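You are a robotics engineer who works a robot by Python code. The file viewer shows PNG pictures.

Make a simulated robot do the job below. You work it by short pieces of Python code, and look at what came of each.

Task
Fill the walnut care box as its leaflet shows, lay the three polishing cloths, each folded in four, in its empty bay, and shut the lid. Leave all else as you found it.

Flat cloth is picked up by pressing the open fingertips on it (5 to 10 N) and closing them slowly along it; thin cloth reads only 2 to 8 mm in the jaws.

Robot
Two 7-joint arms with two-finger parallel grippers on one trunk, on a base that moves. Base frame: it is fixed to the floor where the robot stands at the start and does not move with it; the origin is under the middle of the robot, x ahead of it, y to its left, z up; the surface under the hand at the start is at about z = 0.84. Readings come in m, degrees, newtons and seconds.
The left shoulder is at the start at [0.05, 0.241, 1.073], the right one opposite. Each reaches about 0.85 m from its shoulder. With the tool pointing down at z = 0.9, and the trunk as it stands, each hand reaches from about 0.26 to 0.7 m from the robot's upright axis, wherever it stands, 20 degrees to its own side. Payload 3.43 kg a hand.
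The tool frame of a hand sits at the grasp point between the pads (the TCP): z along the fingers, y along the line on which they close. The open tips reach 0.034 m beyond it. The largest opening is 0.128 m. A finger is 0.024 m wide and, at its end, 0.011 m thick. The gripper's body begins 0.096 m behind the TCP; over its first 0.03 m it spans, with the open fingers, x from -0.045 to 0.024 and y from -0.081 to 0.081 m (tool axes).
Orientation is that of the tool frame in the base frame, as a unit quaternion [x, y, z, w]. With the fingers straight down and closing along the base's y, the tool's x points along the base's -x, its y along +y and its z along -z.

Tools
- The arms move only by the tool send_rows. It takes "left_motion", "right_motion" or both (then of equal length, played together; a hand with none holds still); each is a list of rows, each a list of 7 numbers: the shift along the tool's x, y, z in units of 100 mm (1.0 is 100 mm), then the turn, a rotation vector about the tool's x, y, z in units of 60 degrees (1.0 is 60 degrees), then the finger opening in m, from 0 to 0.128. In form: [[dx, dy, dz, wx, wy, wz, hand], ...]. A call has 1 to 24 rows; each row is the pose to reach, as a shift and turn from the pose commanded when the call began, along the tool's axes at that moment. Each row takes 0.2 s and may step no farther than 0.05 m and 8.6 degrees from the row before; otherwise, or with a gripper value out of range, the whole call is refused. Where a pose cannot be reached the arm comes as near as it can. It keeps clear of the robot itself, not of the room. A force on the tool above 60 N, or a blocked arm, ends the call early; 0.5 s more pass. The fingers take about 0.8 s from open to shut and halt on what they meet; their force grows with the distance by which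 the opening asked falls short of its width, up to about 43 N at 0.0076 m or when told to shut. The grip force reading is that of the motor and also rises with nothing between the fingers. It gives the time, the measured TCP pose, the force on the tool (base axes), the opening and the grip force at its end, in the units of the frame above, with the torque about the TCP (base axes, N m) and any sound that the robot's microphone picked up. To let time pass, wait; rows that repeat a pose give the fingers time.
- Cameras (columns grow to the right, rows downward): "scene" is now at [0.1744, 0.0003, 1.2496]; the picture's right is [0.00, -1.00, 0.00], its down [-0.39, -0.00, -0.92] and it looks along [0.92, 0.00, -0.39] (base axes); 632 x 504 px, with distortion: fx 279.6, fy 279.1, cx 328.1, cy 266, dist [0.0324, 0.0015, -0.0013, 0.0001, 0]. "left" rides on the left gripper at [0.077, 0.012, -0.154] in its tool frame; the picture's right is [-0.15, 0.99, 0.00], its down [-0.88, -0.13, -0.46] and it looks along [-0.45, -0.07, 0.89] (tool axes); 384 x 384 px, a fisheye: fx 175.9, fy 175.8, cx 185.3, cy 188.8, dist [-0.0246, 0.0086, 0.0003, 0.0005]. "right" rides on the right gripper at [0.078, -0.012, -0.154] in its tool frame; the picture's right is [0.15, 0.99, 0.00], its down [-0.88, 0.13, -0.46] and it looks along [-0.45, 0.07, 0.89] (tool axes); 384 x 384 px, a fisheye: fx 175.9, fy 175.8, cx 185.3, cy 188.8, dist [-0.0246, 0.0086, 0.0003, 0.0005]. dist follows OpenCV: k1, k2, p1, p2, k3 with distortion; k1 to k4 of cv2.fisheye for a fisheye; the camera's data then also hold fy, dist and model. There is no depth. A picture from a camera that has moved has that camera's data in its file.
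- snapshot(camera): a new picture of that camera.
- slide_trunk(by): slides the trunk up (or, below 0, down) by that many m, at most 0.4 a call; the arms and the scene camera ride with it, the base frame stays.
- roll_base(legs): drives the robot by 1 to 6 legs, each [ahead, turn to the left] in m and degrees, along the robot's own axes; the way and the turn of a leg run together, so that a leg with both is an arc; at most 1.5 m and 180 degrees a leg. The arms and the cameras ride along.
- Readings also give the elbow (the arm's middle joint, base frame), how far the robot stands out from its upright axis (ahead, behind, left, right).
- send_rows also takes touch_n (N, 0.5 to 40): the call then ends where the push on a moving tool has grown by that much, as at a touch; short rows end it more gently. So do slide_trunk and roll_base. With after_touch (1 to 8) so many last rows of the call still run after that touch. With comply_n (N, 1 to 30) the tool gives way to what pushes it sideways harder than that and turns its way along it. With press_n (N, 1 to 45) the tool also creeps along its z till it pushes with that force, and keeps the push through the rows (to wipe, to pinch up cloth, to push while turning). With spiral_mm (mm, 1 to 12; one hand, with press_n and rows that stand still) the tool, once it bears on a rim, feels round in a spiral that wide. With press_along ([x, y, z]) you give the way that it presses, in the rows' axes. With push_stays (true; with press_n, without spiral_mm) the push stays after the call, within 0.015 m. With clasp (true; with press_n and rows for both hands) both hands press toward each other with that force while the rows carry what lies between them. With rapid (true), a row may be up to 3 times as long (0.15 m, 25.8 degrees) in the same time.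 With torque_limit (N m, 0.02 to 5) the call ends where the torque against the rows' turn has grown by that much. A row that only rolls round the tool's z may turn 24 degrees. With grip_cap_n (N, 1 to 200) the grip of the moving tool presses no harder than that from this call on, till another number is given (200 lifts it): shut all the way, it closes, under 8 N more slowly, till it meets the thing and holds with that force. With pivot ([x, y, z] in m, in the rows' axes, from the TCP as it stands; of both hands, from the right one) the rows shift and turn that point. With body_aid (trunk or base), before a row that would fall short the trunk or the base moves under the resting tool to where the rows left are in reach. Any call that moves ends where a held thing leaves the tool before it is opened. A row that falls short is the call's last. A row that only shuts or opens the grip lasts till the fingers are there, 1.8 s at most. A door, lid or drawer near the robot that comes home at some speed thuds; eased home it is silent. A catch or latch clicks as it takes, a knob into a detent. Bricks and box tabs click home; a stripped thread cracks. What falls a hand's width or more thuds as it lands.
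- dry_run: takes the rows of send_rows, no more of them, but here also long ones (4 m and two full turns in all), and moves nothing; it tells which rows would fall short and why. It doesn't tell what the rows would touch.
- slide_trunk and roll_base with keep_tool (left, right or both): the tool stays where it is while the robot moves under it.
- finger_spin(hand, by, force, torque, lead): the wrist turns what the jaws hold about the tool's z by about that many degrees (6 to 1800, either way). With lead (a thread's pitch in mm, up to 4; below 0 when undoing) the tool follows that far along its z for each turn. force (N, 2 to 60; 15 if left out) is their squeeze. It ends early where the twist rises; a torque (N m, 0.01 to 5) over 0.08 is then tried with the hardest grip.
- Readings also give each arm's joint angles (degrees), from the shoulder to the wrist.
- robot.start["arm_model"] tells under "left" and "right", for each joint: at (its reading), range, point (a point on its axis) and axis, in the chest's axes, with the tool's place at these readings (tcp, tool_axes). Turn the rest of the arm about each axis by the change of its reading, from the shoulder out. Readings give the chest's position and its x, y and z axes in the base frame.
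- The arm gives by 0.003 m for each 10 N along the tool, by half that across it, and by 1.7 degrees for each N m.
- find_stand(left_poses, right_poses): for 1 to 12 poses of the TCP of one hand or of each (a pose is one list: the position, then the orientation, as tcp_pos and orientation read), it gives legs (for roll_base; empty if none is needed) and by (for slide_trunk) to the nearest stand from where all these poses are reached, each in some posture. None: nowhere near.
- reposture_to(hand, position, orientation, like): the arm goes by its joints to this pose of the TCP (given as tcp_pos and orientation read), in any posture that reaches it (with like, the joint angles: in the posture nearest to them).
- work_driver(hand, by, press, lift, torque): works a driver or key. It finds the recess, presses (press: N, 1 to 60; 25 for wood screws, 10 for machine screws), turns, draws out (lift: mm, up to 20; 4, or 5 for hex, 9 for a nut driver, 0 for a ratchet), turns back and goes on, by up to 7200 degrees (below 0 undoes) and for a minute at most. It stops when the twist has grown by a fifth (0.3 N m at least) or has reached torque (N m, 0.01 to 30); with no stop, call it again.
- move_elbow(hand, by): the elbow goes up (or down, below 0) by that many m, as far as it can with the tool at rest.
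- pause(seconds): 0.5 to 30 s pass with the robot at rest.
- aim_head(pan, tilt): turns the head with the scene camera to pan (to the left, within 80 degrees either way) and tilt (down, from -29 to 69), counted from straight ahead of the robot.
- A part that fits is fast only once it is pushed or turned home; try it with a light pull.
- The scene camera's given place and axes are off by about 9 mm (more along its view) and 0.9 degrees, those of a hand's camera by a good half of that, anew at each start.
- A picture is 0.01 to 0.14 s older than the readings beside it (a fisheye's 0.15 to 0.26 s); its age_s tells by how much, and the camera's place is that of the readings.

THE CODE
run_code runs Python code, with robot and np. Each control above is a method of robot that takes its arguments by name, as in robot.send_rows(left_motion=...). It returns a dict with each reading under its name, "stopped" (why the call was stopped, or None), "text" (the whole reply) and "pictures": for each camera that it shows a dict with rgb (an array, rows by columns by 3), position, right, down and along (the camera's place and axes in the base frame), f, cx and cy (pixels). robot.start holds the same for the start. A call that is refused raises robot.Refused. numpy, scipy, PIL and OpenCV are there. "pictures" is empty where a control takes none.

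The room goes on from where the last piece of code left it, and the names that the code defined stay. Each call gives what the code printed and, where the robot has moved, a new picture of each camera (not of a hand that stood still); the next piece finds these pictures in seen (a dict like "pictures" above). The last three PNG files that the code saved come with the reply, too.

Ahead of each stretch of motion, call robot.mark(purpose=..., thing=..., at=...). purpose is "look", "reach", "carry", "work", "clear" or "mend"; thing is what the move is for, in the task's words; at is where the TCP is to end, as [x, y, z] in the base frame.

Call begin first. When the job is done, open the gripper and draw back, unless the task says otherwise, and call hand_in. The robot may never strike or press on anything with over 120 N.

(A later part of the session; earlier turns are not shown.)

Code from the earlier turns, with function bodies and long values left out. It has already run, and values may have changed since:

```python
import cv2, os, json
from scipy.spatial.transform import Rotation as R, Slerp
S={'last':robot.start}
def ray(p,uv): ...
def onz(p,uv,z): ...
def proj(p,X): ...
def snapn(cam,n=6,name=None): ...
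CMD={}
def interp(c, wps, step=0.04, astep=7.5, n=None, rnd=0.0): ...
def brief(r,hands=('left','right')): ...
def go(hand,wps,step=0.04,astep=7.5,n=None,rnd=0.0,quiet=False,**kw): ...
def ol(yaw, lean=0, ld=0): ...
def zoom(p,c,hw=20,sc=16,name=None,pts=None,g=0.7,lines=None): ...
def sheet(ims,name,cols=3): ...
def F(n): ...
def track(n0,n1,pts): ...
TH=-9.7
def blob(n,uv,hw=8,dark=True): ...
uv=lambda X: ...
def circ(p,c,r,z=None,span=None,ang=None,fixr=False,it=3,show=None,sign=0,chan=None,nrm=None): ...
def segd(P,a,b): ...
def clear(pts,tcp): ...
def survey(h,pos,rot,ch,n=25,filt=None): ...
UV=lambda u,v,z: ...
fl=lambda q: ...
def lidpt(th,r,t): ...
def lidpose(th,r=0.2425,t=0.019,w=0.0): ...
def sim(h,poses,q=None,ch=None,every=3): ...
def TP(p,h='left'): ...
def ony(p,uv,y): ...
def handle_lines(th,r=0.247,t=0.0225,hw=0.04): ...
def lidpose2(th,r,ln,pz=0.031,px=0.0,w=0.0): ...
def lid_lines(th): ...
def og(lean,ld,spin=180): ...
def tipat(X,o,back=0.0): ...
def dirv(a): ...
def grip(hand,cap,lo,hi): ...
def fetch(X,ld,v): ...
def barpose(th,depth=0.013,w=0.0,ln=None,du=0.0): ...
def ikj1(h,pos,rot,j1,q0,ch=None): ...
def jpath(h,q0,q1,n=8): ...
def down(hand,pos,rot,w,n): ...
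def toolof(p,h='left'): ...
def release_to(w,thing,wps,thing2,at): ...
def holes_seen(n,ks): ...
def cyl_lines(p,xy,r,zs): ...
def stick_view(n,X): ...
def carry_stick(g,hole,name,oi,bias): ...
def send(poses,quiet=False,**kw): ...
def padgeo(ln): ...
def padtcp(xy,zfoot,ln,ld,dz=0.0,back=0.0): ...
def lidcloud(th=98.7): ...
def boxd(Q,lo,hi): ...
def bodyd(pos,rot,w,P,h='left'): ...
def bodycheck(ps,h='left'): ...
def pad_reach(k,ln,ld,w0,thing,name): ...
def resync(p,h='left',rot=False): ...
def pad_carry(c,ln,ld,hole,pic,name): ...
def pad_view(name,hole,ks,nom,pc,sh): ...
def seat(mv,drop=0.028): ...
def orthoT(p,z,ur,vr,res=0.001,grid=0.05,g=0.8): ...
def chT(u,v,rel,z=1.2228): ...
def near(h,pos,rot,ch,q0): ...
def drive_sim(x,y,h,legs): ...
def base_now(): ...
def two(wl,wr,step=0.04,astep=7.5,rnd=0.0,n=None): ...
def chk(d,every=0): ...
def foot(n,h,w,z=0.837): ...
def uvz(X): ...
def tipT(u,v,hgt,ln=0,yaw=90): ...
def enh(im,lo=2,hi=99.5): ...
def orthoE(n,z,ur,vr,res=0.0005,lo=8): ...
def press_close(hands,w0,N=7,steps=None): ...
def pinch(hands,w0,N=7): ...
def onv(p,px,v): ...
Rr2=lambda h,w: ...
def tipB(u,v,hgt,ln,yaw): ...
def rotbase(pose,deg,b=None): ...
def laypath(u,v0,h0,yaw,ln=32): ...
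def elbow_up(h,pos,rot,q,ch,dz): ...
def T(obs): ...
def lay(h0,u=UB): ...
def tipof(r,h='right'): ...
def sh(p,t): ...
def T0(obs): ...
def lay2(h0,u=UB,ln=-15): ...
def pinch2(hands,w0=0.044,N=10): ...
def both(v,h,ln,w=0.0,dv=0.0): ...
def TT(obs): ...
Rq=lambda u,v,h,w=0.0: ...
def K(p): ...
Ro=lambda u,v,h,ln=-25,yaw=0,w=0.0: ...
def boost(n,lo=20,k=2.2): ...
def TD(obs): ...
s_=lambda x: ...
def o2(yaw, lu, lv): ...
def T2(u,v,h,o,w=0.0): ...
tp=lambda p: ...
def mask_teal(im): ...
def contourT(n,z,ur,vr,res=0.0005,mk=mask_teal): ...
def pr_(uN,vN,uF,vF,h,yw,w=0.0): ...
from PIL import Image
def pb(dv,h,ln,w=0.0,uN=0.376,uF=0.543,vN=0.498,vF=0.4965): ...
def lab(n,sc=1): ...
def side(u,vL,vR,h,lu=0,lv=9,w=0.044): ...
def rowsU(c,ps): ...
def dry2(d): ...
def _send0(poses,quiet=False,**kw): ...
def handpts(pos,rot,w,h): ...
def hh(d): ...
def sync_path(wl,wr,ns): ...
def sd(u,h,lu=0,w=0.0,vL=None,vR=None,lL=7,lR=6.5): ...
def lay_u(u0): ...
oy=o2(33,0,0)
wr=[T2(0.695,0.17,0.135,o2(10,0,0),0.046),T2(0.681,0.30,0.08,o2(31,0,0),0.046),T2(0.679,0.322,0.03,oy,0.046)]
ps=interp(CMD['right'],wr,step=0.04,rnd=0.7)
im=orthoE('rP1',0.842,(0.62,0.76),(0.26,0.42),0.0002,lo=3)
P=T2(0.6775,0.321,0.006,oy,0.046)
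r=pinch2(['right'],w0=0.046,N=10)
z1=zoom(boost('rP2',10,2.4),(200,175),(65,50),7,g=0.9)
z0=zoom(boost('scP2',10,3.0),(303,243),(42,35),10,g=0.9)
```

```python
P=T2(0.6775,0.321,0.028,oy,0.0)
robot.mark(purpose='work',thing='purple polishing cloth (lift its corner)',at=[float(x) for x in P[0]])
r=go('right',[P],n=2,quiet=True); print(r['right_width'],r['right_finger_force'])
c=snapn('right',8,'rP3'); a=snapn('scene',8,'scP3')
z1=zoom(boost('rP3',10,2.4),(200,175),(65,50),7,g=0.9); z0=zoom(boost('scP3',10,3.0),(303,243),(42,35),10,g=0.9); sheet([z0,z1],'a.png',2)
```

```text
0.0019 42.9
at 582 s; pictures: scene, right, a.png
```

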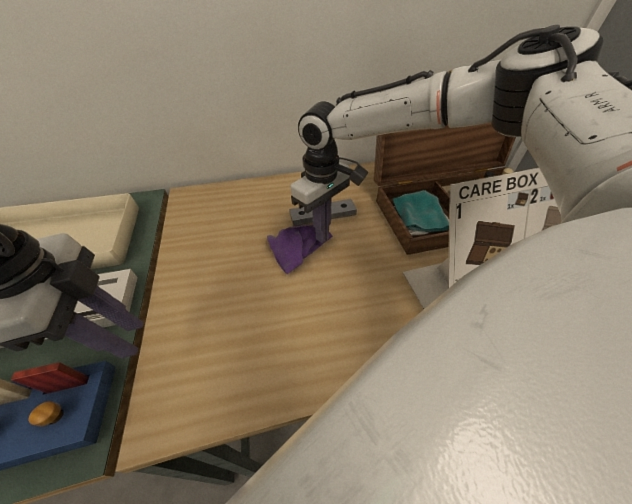

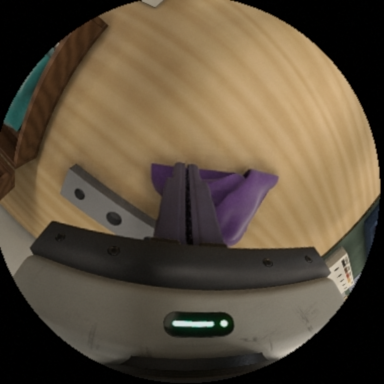

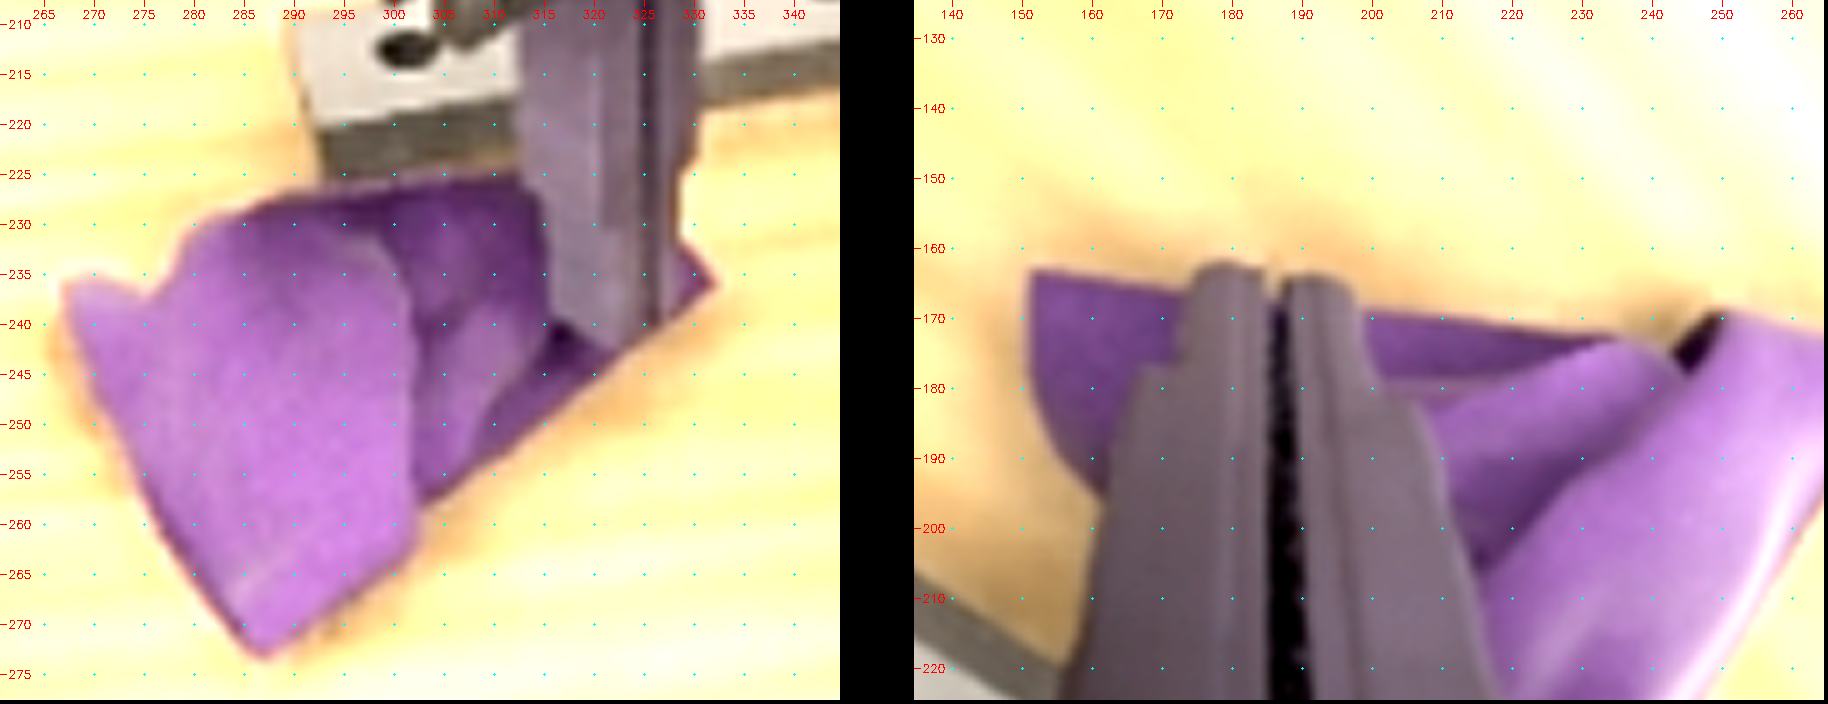

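```python
P0=uvz(onz(F('rP3'),(151,163),0.842)[0] if np.ndim(onz(F('rP3'),(151,163),0.842))>1 else onz(F('rP3'),(151,163),0.842)); P1=uvz(np.ravel(onz(F('rP3'),(232,172),0.842))); print(P0,P1)
aa=(P1-P0)[:2]; aa/=np.linalg.norm(aa); bb=np.array([aa[1],-aa[0]]); yw=np.degrees(np.arctan2(aa[1],aa[0]))-90; print(yw)
cc=P0[:2]+0.026*aa-0.005*bb; print(cc); oy=o2(yw,0,0)
ps=[T2(0.677,0.318,0.028,o2(34,0,0),0.024),T2(cc[0],cc[1],0.028,oy,0.046),T2(cc[0],cc[1],0.022,oy,0.046)]
robot.mark(purpose='mend',thing='purple polishing cloth (pinch its corner anew)',at=[float(x) for x in ps[-1][0]])
r=send({'right':ps},quiet=True); print(r['right_width'])
c=snapn('right',8,'rP4'); a=snapn('scene',8,'scP4')
def foot(n,ur,vr,res,z=0.842,h='right',lo=3):
    im=orthoE(n,z,ur,vr,res,lo=lo); w=CMD[h][2]/2
    for s in (-1,1):
        Q=[uvz(CMD[h][0]+CMD[h][1].apply([x,s*y,0.034])) for x,y in [(-0.012,w),(0.012,w),(0.012,w+0.011),(-0.012,w+0.011)]]
        cv2.polylines(im,[np.array([[(vr[1]-q[1])/res,(ur[1]-q[0])/res] for q in Q],np.int32)],True,(0,255,0),1)
    return im
z0=zoom(boost('scP4',10,3.0),(308,243),(35,35),10,g=0.9)
sheet([foot('rP4',(0.63,0.77),(0.25,0.41),0.0002),z0],'a.png',2)
```

```text
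[0.7005 0.2832 0.842 ] [0.6423 0.3683 0.842 ]
34.38212454459374
[0.6817 0.3018]
0.046
at 583 s; pictures: scene, right, a.png
```

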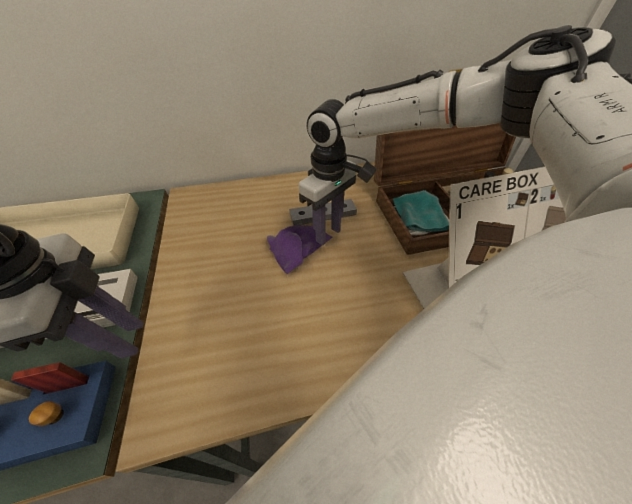

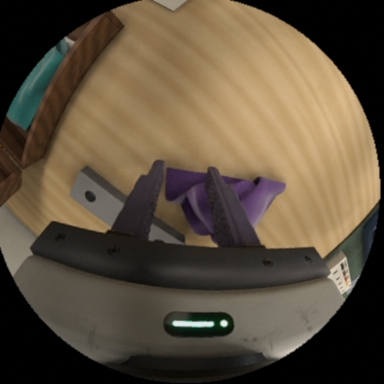

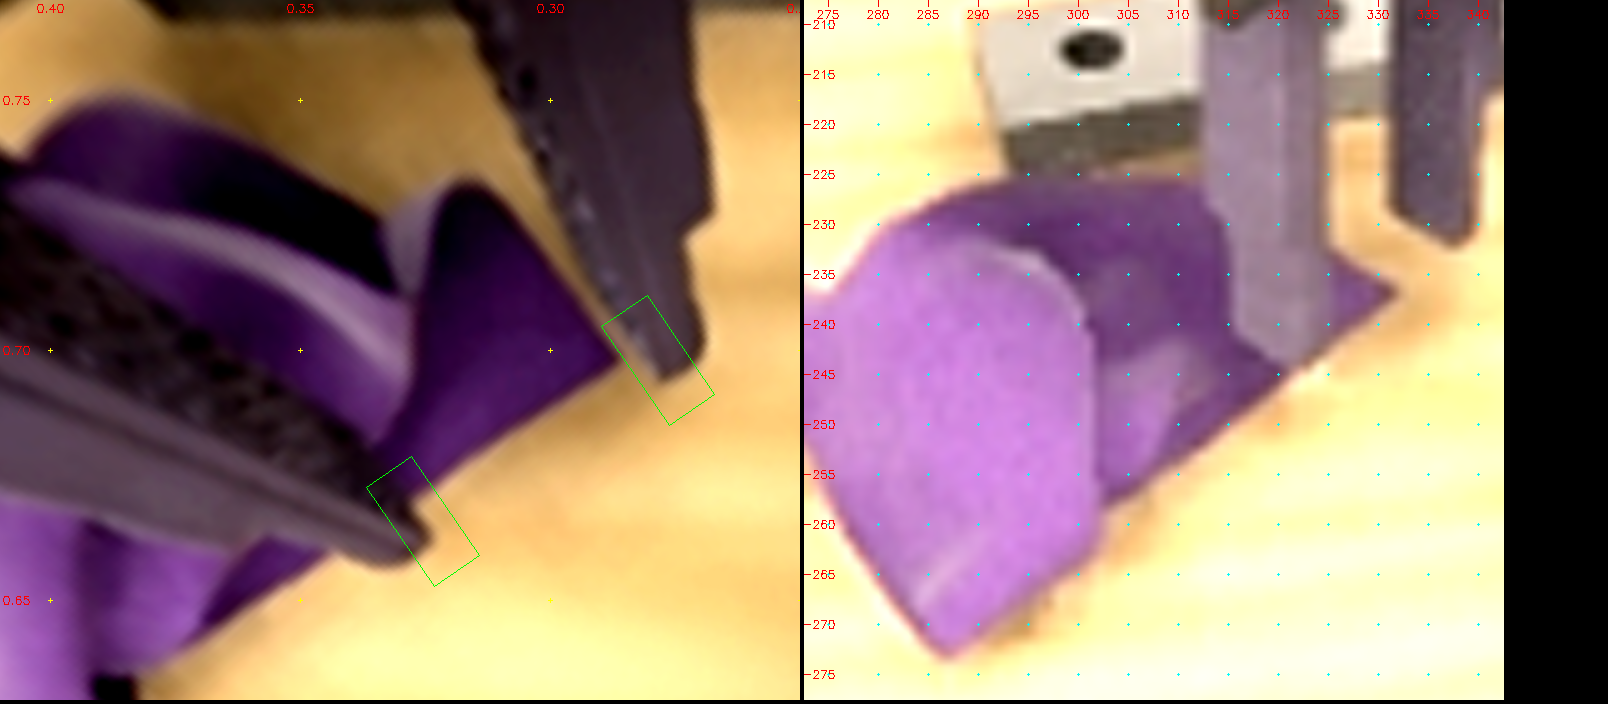

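```python
P0=np.array([0.698,0.2865]); cc=P0+0.0252*aa-0.0055*bb; print(cc)
ps=[T2(cc[0],cc[1],0.014,oy,0.042),T2(cc[0],cc[1],0.006,oy,0.042)]
robot.mark(purpose='reach',thing='purple polishing cloth (pinch its corner)',at=[float(x) for x in ps[-1][0]])
r=send({'right':ps},quiet=True)
r=pinch2(['right'],w0=0.042,N=10)
c=snapn('right',8,'rP5'); a=snapn('scene',8,'scP5')
z1=zoom(boost('rP5',10,2.4),(200,175),(65,50),7,g=0.9); z0=zoom(boost('scP5',10,3.0),(303,243),(42,35),10,g=0.9); sheet([z0,z1],'a.png',2)
```

```text
[0.6792 0.3042]
pinched [('right', 0.8749, 10.1, 0.0019, 27.0)] 588.0
at 588 s; pictures: scene, right, a.png
```

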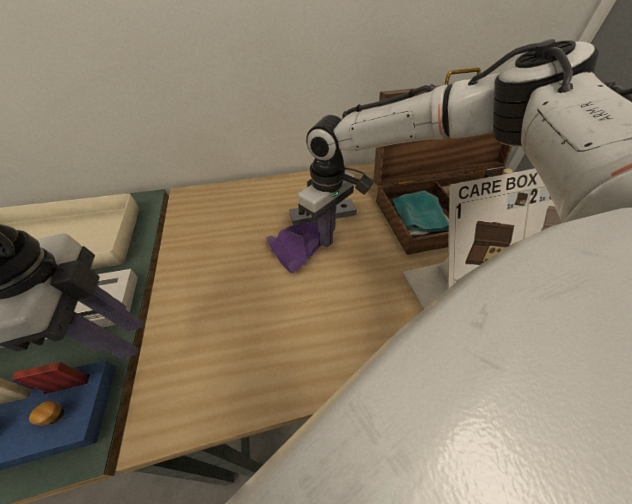

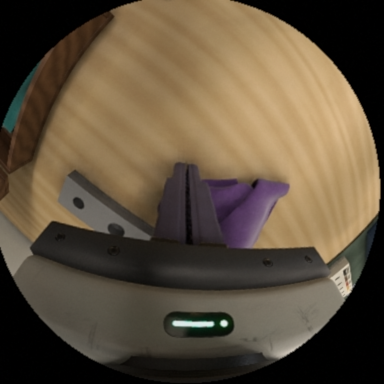

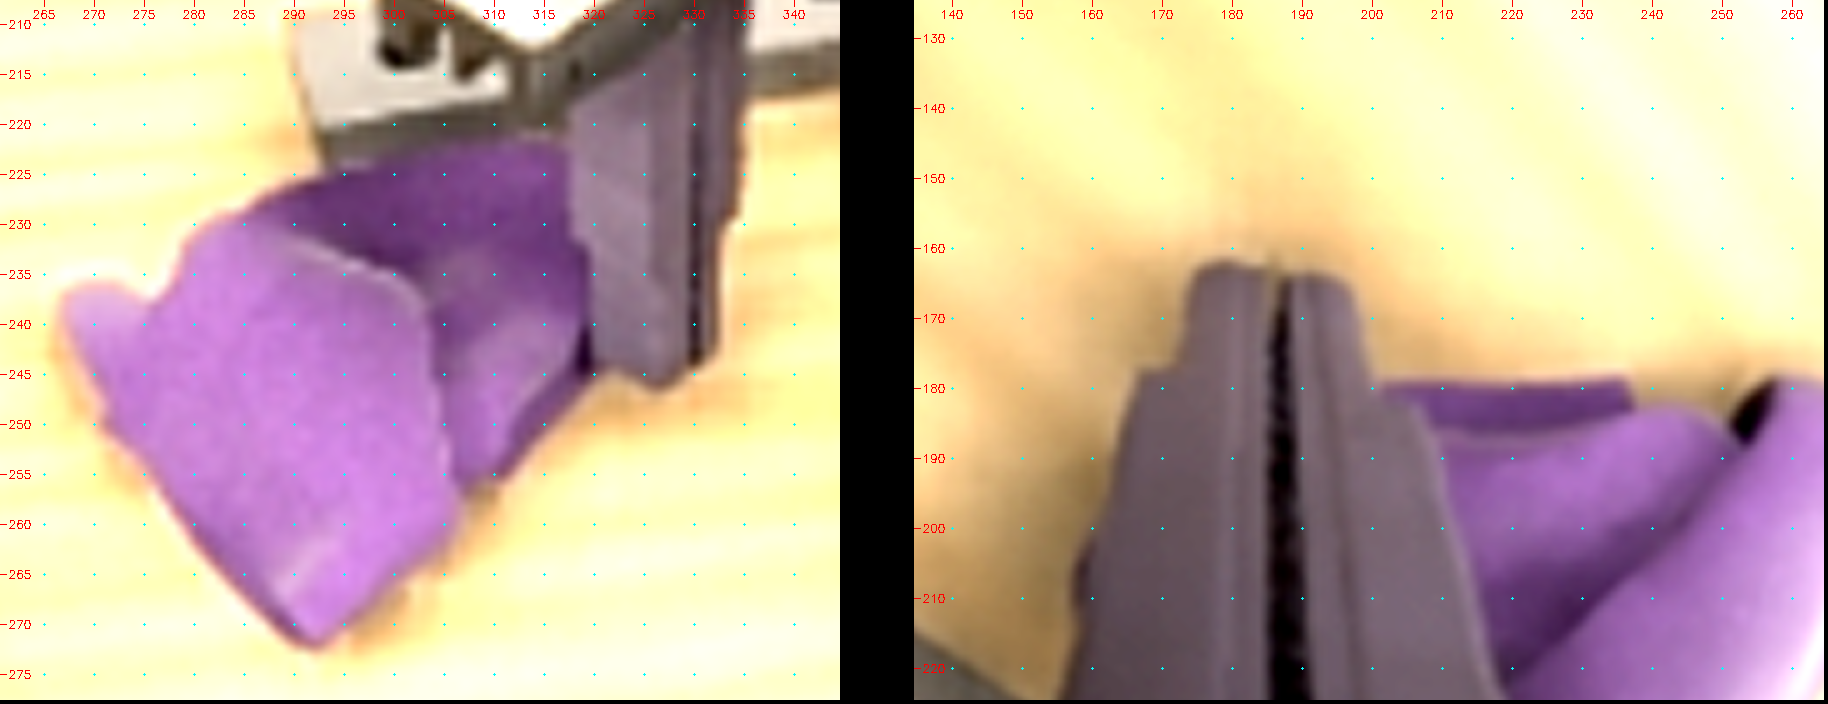

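```python
names=['sc_t25','l_t25','sc_t26','l_t26','sc_t27','l_t27','sc_t28','l_t28','sc_t29','l_t29','sc_t30','l_t30','sc_t31','l_t31','sc_t32','l_t32']
sheet([lab(n) for n in names],'a.png',4)
def toolof(n):
    p=F(n); s=1 if n[0]=='l' else -1
    Rc=np.array([p['right'],p['down'],p['along']]).T
    Rt=np.array([[-0.15*s,0.99,0],[-0.88,-0.13*s,-0.46],[-0.45,-0.07*s,0.89]]).T
    M=R.from_matrix(Rc@np.linalg.inv(Rt)); pos=np.array(p['position'])-M.apply([0.077,0.012*s,-0.154]); return pos,M
for n in names+['r_t25','r_t26','r_t27','r_t29','r_t31','r_t32']:
    if n[0]!='s':
        pos,M=toolof(n); tp=uvz(pos+M.apply([0,0,0.034])); print(n,(tp-[0,0,0.841]).round(3),'z',uvz(M.apply([0,0,1])).round(2),'x',uvz(M.apply([1,0,0])).round(2))
```

```text
l_t25 [0.426 0.726 0.168] z [-0.   -0.7  -0.71] x [ 0.01 -0.71  0.7 ]
l_t26 [0.38  0.599 0.179] z [ 0.45 -0.73 -0.51] x [ 0.27 -0.43  0.86]
l_t27 [0.38  0.599 0.179] z [ 0.45 -0.73 -0.51] x [ 0.27 -0.43  0.86]
l_t28 [0.454 0.482 0.147] z [ 0.45 -0.73 -0.51] x [ 0.27 -0.43  0.86]
l_t29 [0.556 0.673 0.282] z [ 0.3  -0.24 -0.92] x [-0.03 -0.97  0.24]
l_t30 [0.556 0.673 0.282] z [ 0.3  -0.24 -0.92] x [-0.03 -0.97  0.24]
l_t31 [0.368 0.655 0.012] z [ 0.3  -0.24 -0.92] x [-0.03 -0.97  0.24]
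l_t32 [0.376 0.687 0.117] z [ 0.2  -0.16 -0.97] x [-0.18 -0.98  0.12]
r_t25 [0.449 0.522 0.363] z [-0.   -0.01 -1.  ] x [-0.01 -1.    0.01]
r_t26 [0.449 0.522 0.363] z [-0.   -0.01 -1.  ] x [-0.01 -1.    0.01]
r_t27 [0.465 0.502 0.363] z [-0.01 -0.   -1.  ] x [-0.85 -0.53  0.01]
r_t29 [0.55  0.482 0.277] z [ 0.17 -0.01 -0.99] x [-0.01 -1.    0.01]
r_t31 [0.36  0.462 0.008] z [-0.01 -0.01 -1.  ] x [-0.01 -1.    0.01]
r_t32 [0.419 0.442 0.103] z [-0.01 -0.01 -1.  ] x [-0.01 -1.    0.01]
at 588 s; pictures: a.png
```

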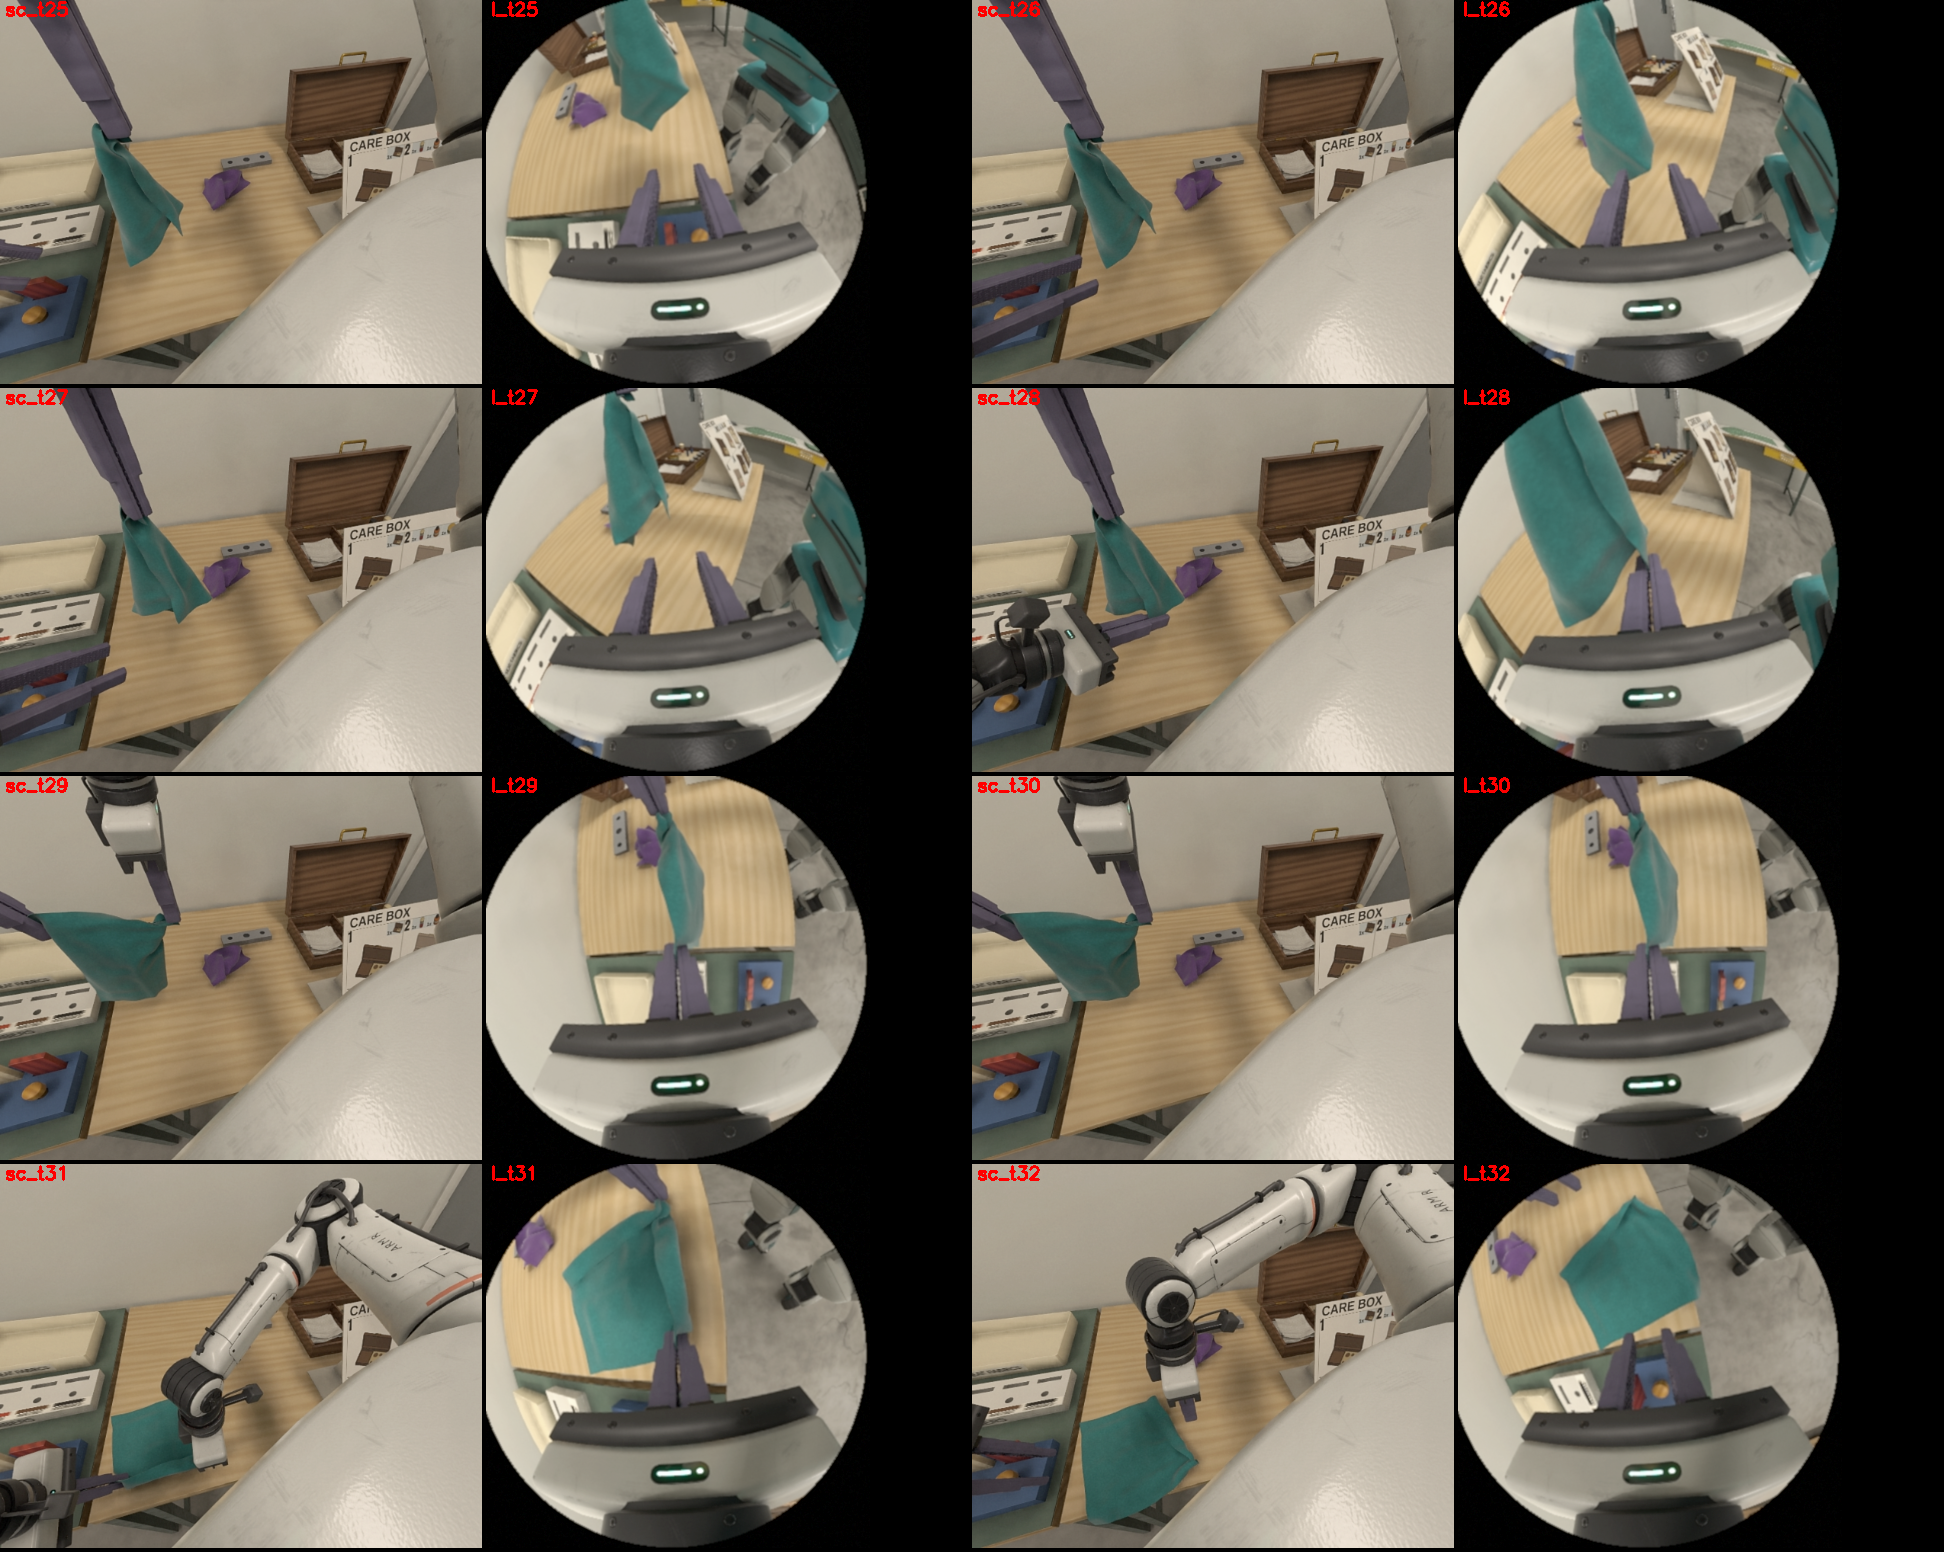

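```python
ogL=ol(TH+122,60,TH-58)
wr=[T2(0.665,0.315,0.07,o2(36,0,0)),T2(0.61,0.37,0.22,o2(55,0,0)),T2(0.52,0.46,0.34,o2(80,0,0)),T2(0.48,0.495,0.37,o2(90,0,0))]
wl=[T2(0.45,0.69,0.11,ol(TH+245,12,TH-80),0.04),T2(0.41,0.69,0.15,ol(TH+190,30,TH-68),0.04),T2(0.38,0.66,0.17,ol(TH+140,50,TH-60),0.04),T2(0.365,0.635,0.17,ogL,0.04)]
d=sync_path(wl,wr,[3,5,5,3]); hh(d)
for h in d: sim(h,d[h],every=3); bodycheck(d[h],h)
dry2(d)
```

```text
hand-hand [0.296 0.294 0.294 0.287 0.286 0.289 0.285 0.285 0.275 0.272 0.274 0.268
 0.262 0.256 0.251 0.245]
0 [0.569 0.601 0.968] [ 106.   11. -121.   77.  -59.   63.  106.] 0.0 [0.34 0.79 1.31] [0.726 0.576 0.533]
3 [0.551 0.615 0.992] [ 106.   22. -115.   87.  -62.   61.   79.] 0.0 [0.3  0.84 1.3 ] [0.726 0.616 0.542]
6 [0.525 0.624 1.014] [ 102.   36. -108.   97.  -63.   58.   43.] 0.0 [0.26 0.89 1.28] [0.726 0.667 0.548]
9 [0.501 0.621 1.026] [  96.   47. -101.  107.  -65.   52.   10.] 0.0 [0.21 0.93 1.25] [0.726 0.697 0.543]
12 [0.477 0.611 1.033] [ 85.  56. -93. 113. -60.  46. -29.] 0.0001 [0.16 0.94 1.21] [0.726 0.721 0.532]
15 [0.456 0.592 1.028] [ 73.  61. -88. 119. -57.  36. -56.] 0.0 [0.13 0.95 1.18] [0.726 0.72  0.512]
min clearance [0.726 0.576 0.512] max err 0.0001 end q [ 73.  61. -88. 119. -57.  36. -56.]
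body: lid 0.628 leaflet 0.465
0 [0.717 0.191 0.898] [  92.   59. -111.   81.   94.  -71.   17.] 0.0 [0.49 0.02 1.23] [0.13  0.107 0.231]
3 [0.7   0.211 0.975] [ 100.   61. -108.   89.   95.  -81.   17.] 0.0 [0.48 0.01 1.26] [0.157 0.143 0.228]
6 [0.673 0.249 1.065] [ 109.   59. -104.   95.  100.  -92.   14.] 0.0 [0.49 0.01 1.29] [0.186 0.186 0.235]
9 [0.634 0.303 1.143] [ 116.   52.  -98.   97.  107. -100.   10.] 0.0 [0.49 0.04 1.32] [0.214 0.219 0.262]
12 [0.59  0.366 1.215] [ 121.   41.  -93.   93.  115. -106.    5.] 0.0 [0.5  0.09 1.36] [0.246 0.259 0.324]
15 [0.557 0.407 1.245] [ 123.   34.  -89.   91.  119. -108.    2.] 0.0 [0.5  0.13 1.38] [0.265 0.285 0.367]
min clearance [0.13  0.107 0.227] max err 0.0 end q [ 123.   34.  -89.   91.  119. -108.    2.]
body: lid 0.173 leaflet 0.115
every row is in reach
at 588 s; pictures: scene
```

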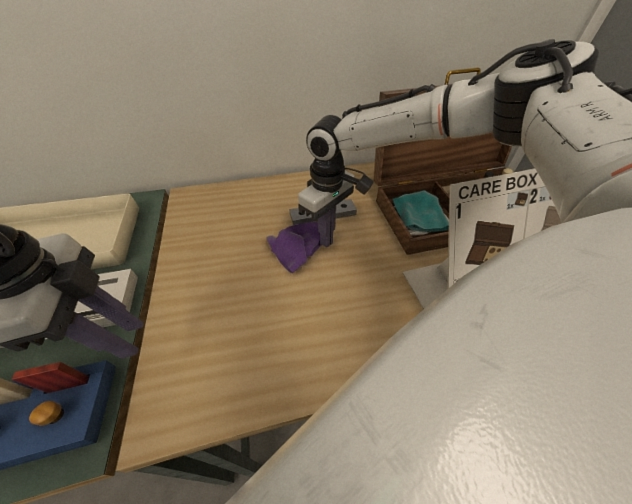

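```python
d=sync_path(wl,wr,[4,7,7,4])
robot.mark(purpose='work',thing='purple polishing cloth (lift by one corner to shake it out)',at=[float(x) for x in wr[-1][0]])
r=send(d,quiet=True); r=robot.pause(seconds=0.8); S['last']=r; brief(r)
a=snapn('scene',8,'scP6'); b=snapn('left',8,'lP6'); c=snapn('right',8,'rP6')
tipR=uvz(tipof(r)); pc=proj(a,tipof(r)[None])[0]; print(tipR,pc)
z0=zoom(boost('scP6',10,2.6),(pc[0]+15,pc[1]+85),(80,110),4,g=0.85); z1=zoom(boost('lP6',10,2.2),(170,100),(80,100),4,g=0.85); z2=zoom(boost('rP6',10,2.2),(188,170),(70,80),5,g=0.85); sheet([z0,z1,z2],'a.png',3)
```

```text
t 593.7 stopped None
left [0.4556, 0.593, 1.0268] [0.721, -0.48, 0.417, 0.277] F [0.6, 1.6, -1.6] T [-0.24, -0.33, -0.15] w 0.0384 g 0.0 q [71.6, 61.3, -85.7, 119.1, -57.9, 36.6, -55.3] elb [0.129, 0.949, 1.181]
right [0.5539, 0.4061, 1.2382] [-0.644, 0.765, -0.001, -0.001] F [-1.7, 0.9, -1.1] T [-0.15, -0.3, -0.07] w 0.0019 g 26.7 q [125.6, 34.1, -93.1, 92.9, 120.9, -105.0, 2.2] elb [0.499, 0.124, 1.387]
[0.4776 0.4935 1.2042] [195.4711 166.6887]
at 597 s; pictures: scene, right, left
```

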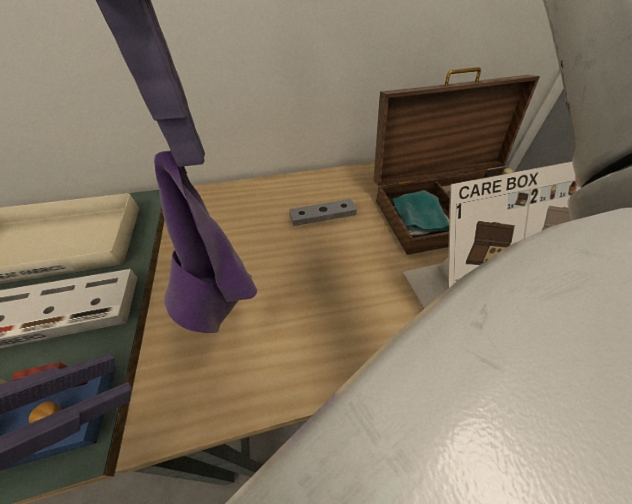

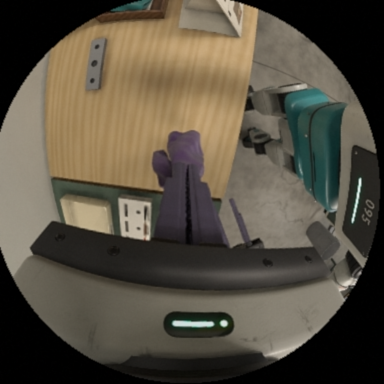

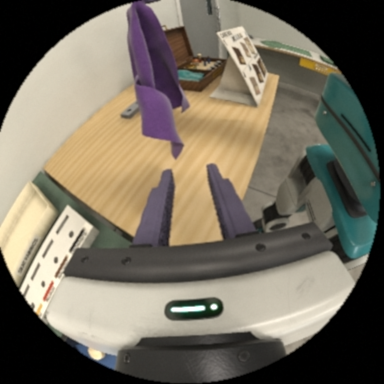

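```python
z0=zoom(boost('scP6',8,3.0),(205,242),(62,98),5,g=0.85); z1=zoom(boost('lP6',10,2.2),(158,82),(45,82),6,g=0.85); z2=zoom(boost('rP6',10,2.2),(180,160),(40,45),8,g=0.85); sheet([z0,z1,z2],'b.png',3)
```

```text
at 597 s; pictures: b.png
```

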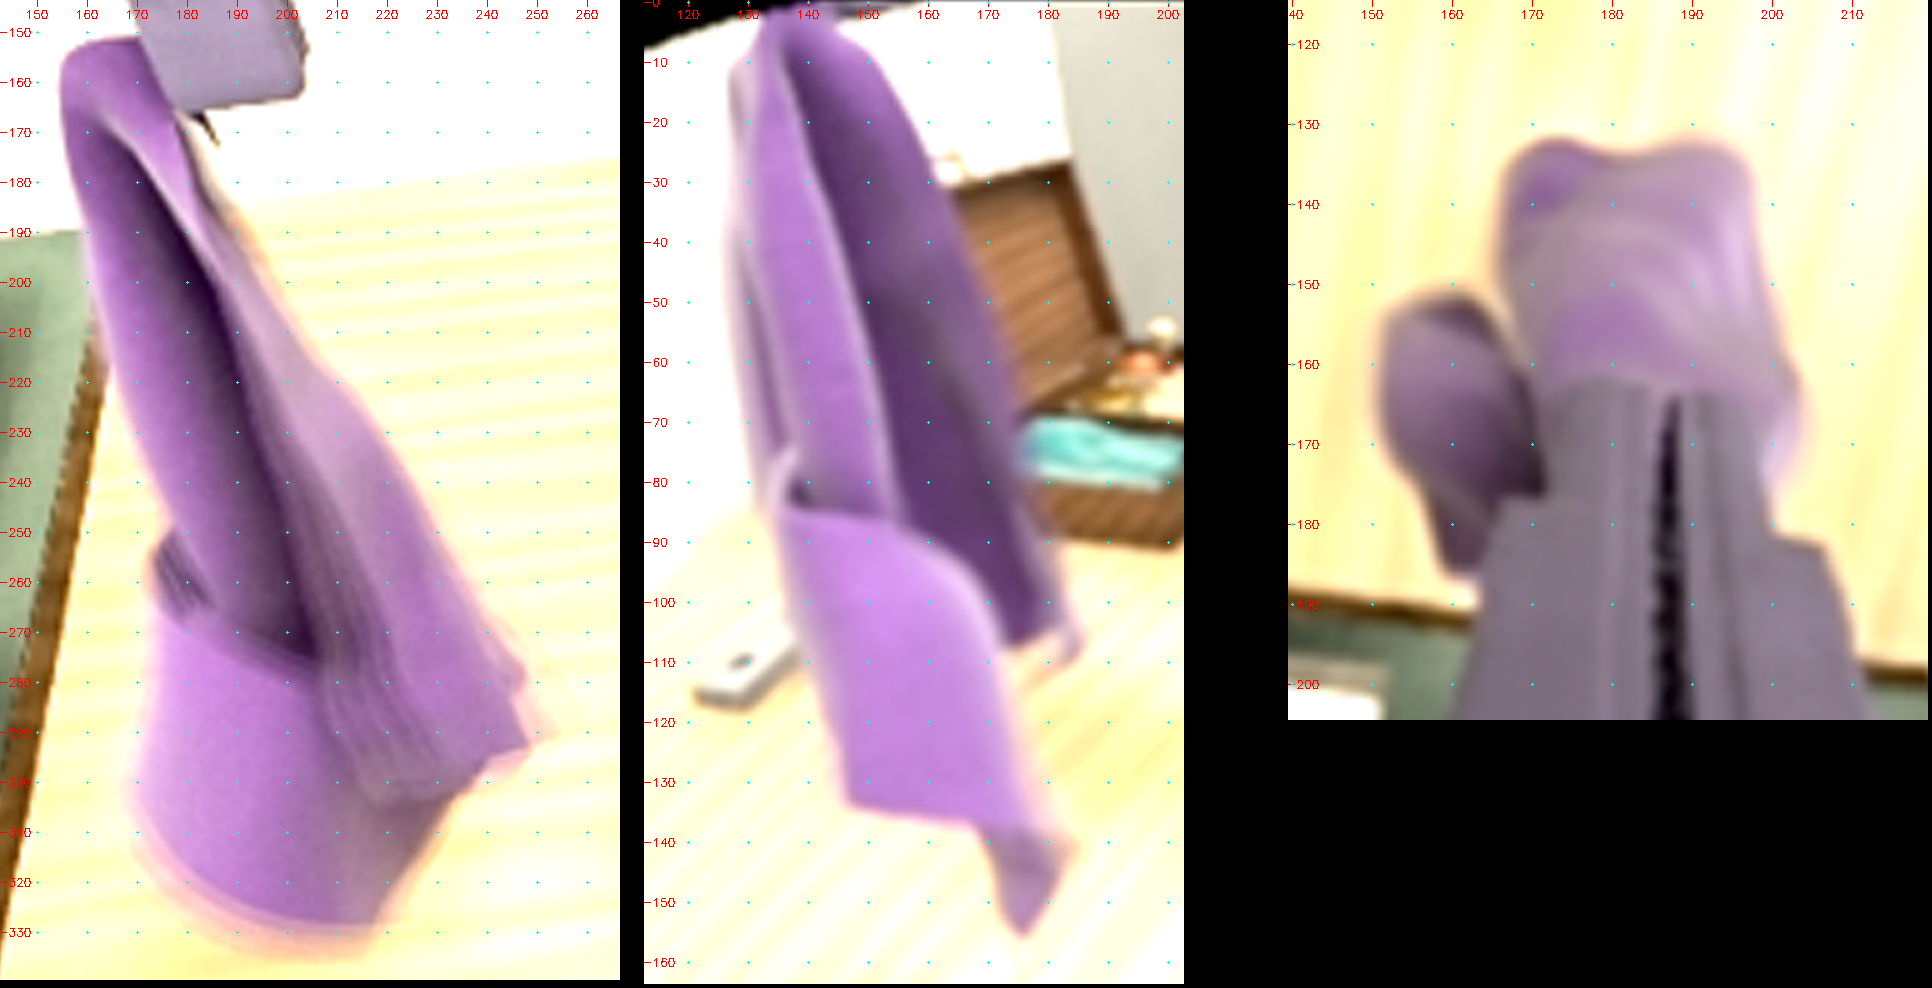

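```python
r=robot.pause(seconds=1.5); S['last']=r
a=snapn('scene',5,'scP7'); b=snapn('left',5,'lP7'); c=snapn('right',5,'rP7')
z0=zoom(boost('scP7',8,3.0),(205,242),(62,98),5,g=0.85); z1=zoom(boost('lP7',10,2.2),(158,82),(45,82),6,g=0.85); z2=zoom(boost('rP7',10,2.2),(180,160),(40,45),8,g=0.85); sheet([z0,z1,z2],'b.png',3)
```

```text
at 600 s; pictures: scene, b.png
```

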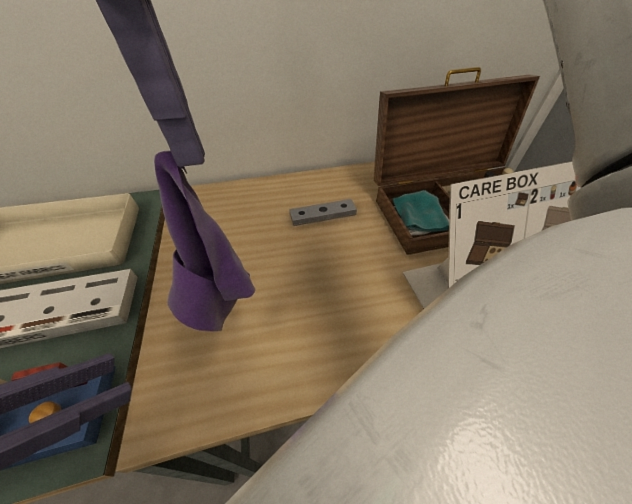

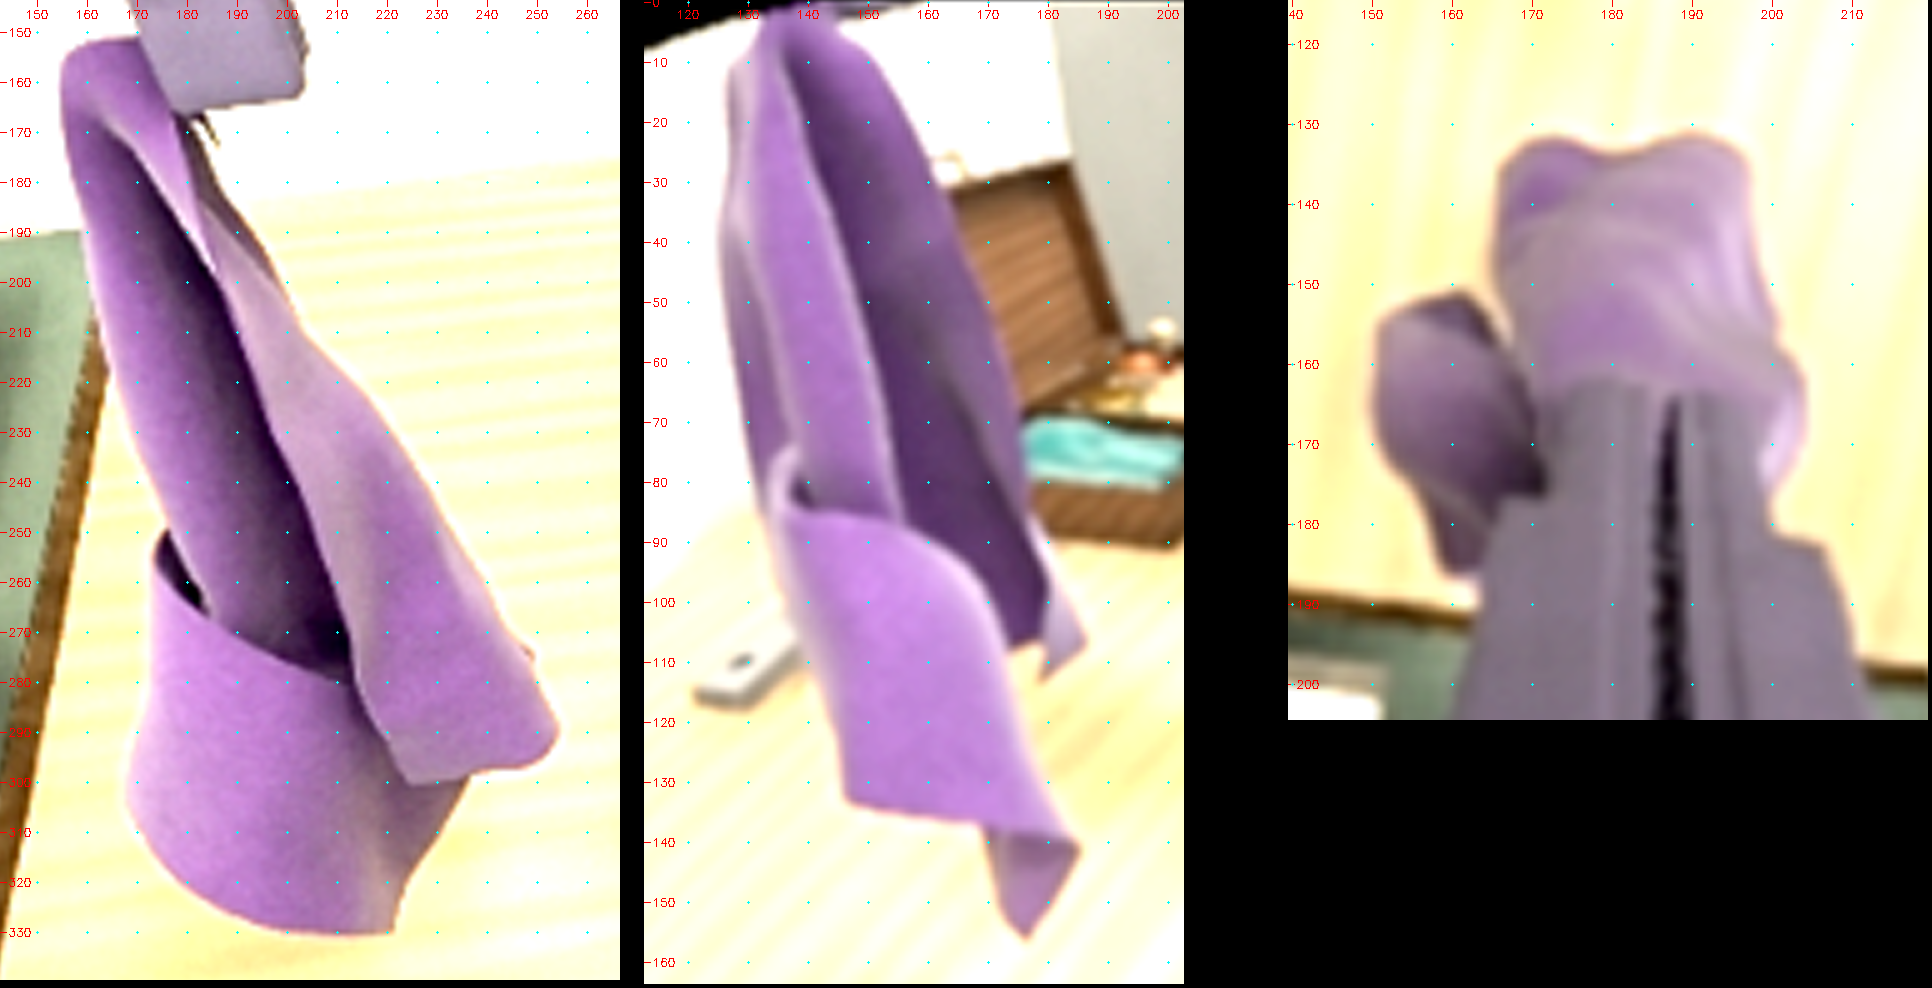

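```python
sc,lc,rc=F('scP7'),F('lP7'),F('rP7')
def epi(pa,uva,pb,ds=np.arange(0.15,0.5,0.025)):
    d_=ray(pa,uva)[0]; o=np.array(pa['position'])
    for s in ds:
        X=o+s*d_; print('  d%.3f'%s,(uvz(X)-tipR).round(3),'|%.3f|'%np.linalg.norm(uvz(X)-tipR),[proj(q,X[None])[0].round(0) for q in pb])
for nm,uv in [('bottom corner',(176,156)),('band right',(185,141)),('band left',(147,133)),('ear',(179,113)),('ear2',(186,107)),('band top',(136,75))]:
    print(nm); epi(lc,uv,[sc,rc],np.arange(0.27,0.42,0.02))
```

```text
bottom corner
  d0.270 [-0.06   0.098 -0.227] |0.254| [array([177., 337.]), array([202., 179.])]
  d0.290 [-0.051  0.087 -0.241] |0.261| [array([189., 334.]), array([199., 172.])]
  d0.310 [-0.042  0.076 -0.256] |0.270| [array([201., 331.]), array([196., 166.])]
  d0.330 [-0.033  0.066 -0.27 ] |0.280| [array([211., 329.]), array([193., 160.])]
  d0.350 [-0.024  0.055 -0.284] |0.290| [array([220., 327.]), array([190., 155.])]
  d0.370 [-0.015  0.044 -0.298] |0.302| [array([229., 324.]), array([187., 149.])]
  d0.390 [-0.006  0.033 -0.313] |0.314| [array([237., 323.]), array([185., 144.])]
  d0.410 [ 0.003  0.023 -0.327] |0.328| [array([245., 321.]), array([182., 139.])]
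band right
  d0.270 [-0.066  0.076 -0.213] |0.235| [array([189., 333.]), array([207., 173.])]
  d0.290 [-0.057  0.064 -0.226] |0.241| [array([202., 329.]), array([204., 166.])]
  d0.310 [-0.049  0.051 -0.239] |0.249| [array([214., 327.]), array([201., 159.])]
  d0.330 [-0.04   0.039 -0.252] |0.258| [array([225., 324.]), array([198., 153.])]
  d0.350 [-0.031  0.027 -0.265] |0.269| [array([235., 321.]), array([195., 147.])]
  d0.370 [-0.023  0.014 -0.279] |0.280| [array([244., 319.]), array([192., 141.])]
  d0.390 [-0.014  0.002 -0.292] |0.292| [array([253., 317.]), array([190., 135.])]
  d0.410 [-0.006 -0.01  -0.305] |0.305| [array([261., 315.]), array([187., 130.])]
band left
  d0.270 [-0.015  0.098 -0.191] |0.216| [array([169., 298.]), array([185., 182.])]
  d0.290 [-0.003  0.088 -0.203] |0.221| [array([181., 294.]), array([181., 176.])]
  d0.310 [ 0.009  0.077 -0.214] |0.228| [array([192., 290.]), array([176., 169.])]
  d0.330 [ 0.021  0.066 -0.226] |0.237| [array([202., 287.]), array([172., 163.])]
  d0.350 [ 0.034  0.056 -0.238] |0.246| [array([211., 284.]), array([168., 157.])]
  d0.370 [ 0.046  0.045 -0.249] |0.257| [array([220., 281.]), array([164., 151.])]
  d0.390 [ 0.058  0.034 -0.261] |0.269| [array([228., 278.]), array([160., 146.])]
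  d0.410 [ 0.071  0.024 -0.272] |0.282| [array([235., 276.]), array([157., 140.])]
ear
  d0.270 [-0.049  0.055 -0.177] |0.192| [array([196., 306.]), array([203., 169.])]
  d0.290 [-0.039  0.041 -0.188] |0.196| [array([210., 302.]), array([199., 161.])]
  d0.310 [-0.03   0.027 -0.198] |0.202| [array([222., 298.]), array([196., 154.])]
  d0.330 [-0.02   0.014 -0.209] |0.210| [array([234., 295.]), array([192., 146.])]
  d0.350 [-0.01  -0.    -0.219] |0.220| [array([245., 292.]), array([189., 139.])]
  d0.370 [-0.    -0.014 -0.23 ] |0.230| [array([254., 289.]), array([185., 132.])]
  d0.390 [ 0.009 -0.028 -0.24 ] |0.242| [array([263., 286.]), array([182., 125.])]
  d0.410 [ 0.019 -0.042 -0.251] |0.255| [array([272., 284.]), array([179., 119.])]
ear2
  d0.270 [-0.057  0.045 -0.171] |0.185| [array([202., 307.]), array([208., 167.])]
  d0.290 [-0.048  0.031 -0.181] |0.189| [array([216., 302.]), array([204., 158.])]
  d0.310 [-0.038  0.016 -0.191] |0.195| [array([229., 299.]), array([201., 150.])]
  d0.330 [-0.029  0.002 -0.201] |0.203| [array([241., 295.]), array([197., 142.])]
  d0.350 [-0.02  -0.013 -0.211] |0.212| [array([252., 292.]), array([194., 135.])]
  d0.370 [-0.011 -0.028 -0.221] |0.223| [array([262., 289.]), array([191., 127.])]
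  d0.390 [-0.002 -0.042 -0.231] |0.235| [array([272., 287.]), array([188., 120.])]
  d0.410 [ 0.008 -0.057 -0.241] |0.248| [array([281., 284.]), array([185., 114.])]
band top
  d0.270 [ 0.006  0.063 -0.109] |0.127| [array([172., 242.]), array([176., 183.])]
  d0.290 [ 0.02   0.05  -0.115] |0.127| [array([186., 236.]), array([170., 174.])]
  d0.310 [ 0.034  0.037 -0.121] |0.131| [array([198., 231.]), array([163., 165.])]
  d0.330 [ 0.048  0.024 -0.126] |0.137| [array([210., 226.]), array([157., 157.])]
  d0.350 [ 0.062  0.01  -0.132] |0.146| [array([220., 221.]), array([151., 148.])]
  d0.370 [ 0.076 -0.003 -0.137] |0.157| [array([230., 216.]), array([145., 140.])]
  d0.390 [ 0.09  -0.016 -0.143] |0.169| [array([240., 212.]), array([139., 132.])]
  d0.410 [ 0.103 -0.029 -0.148] |0.183| [array([248., 208.]), array([133., 125.])]
at 600 s; pictures: none, as the robot has not moved
```

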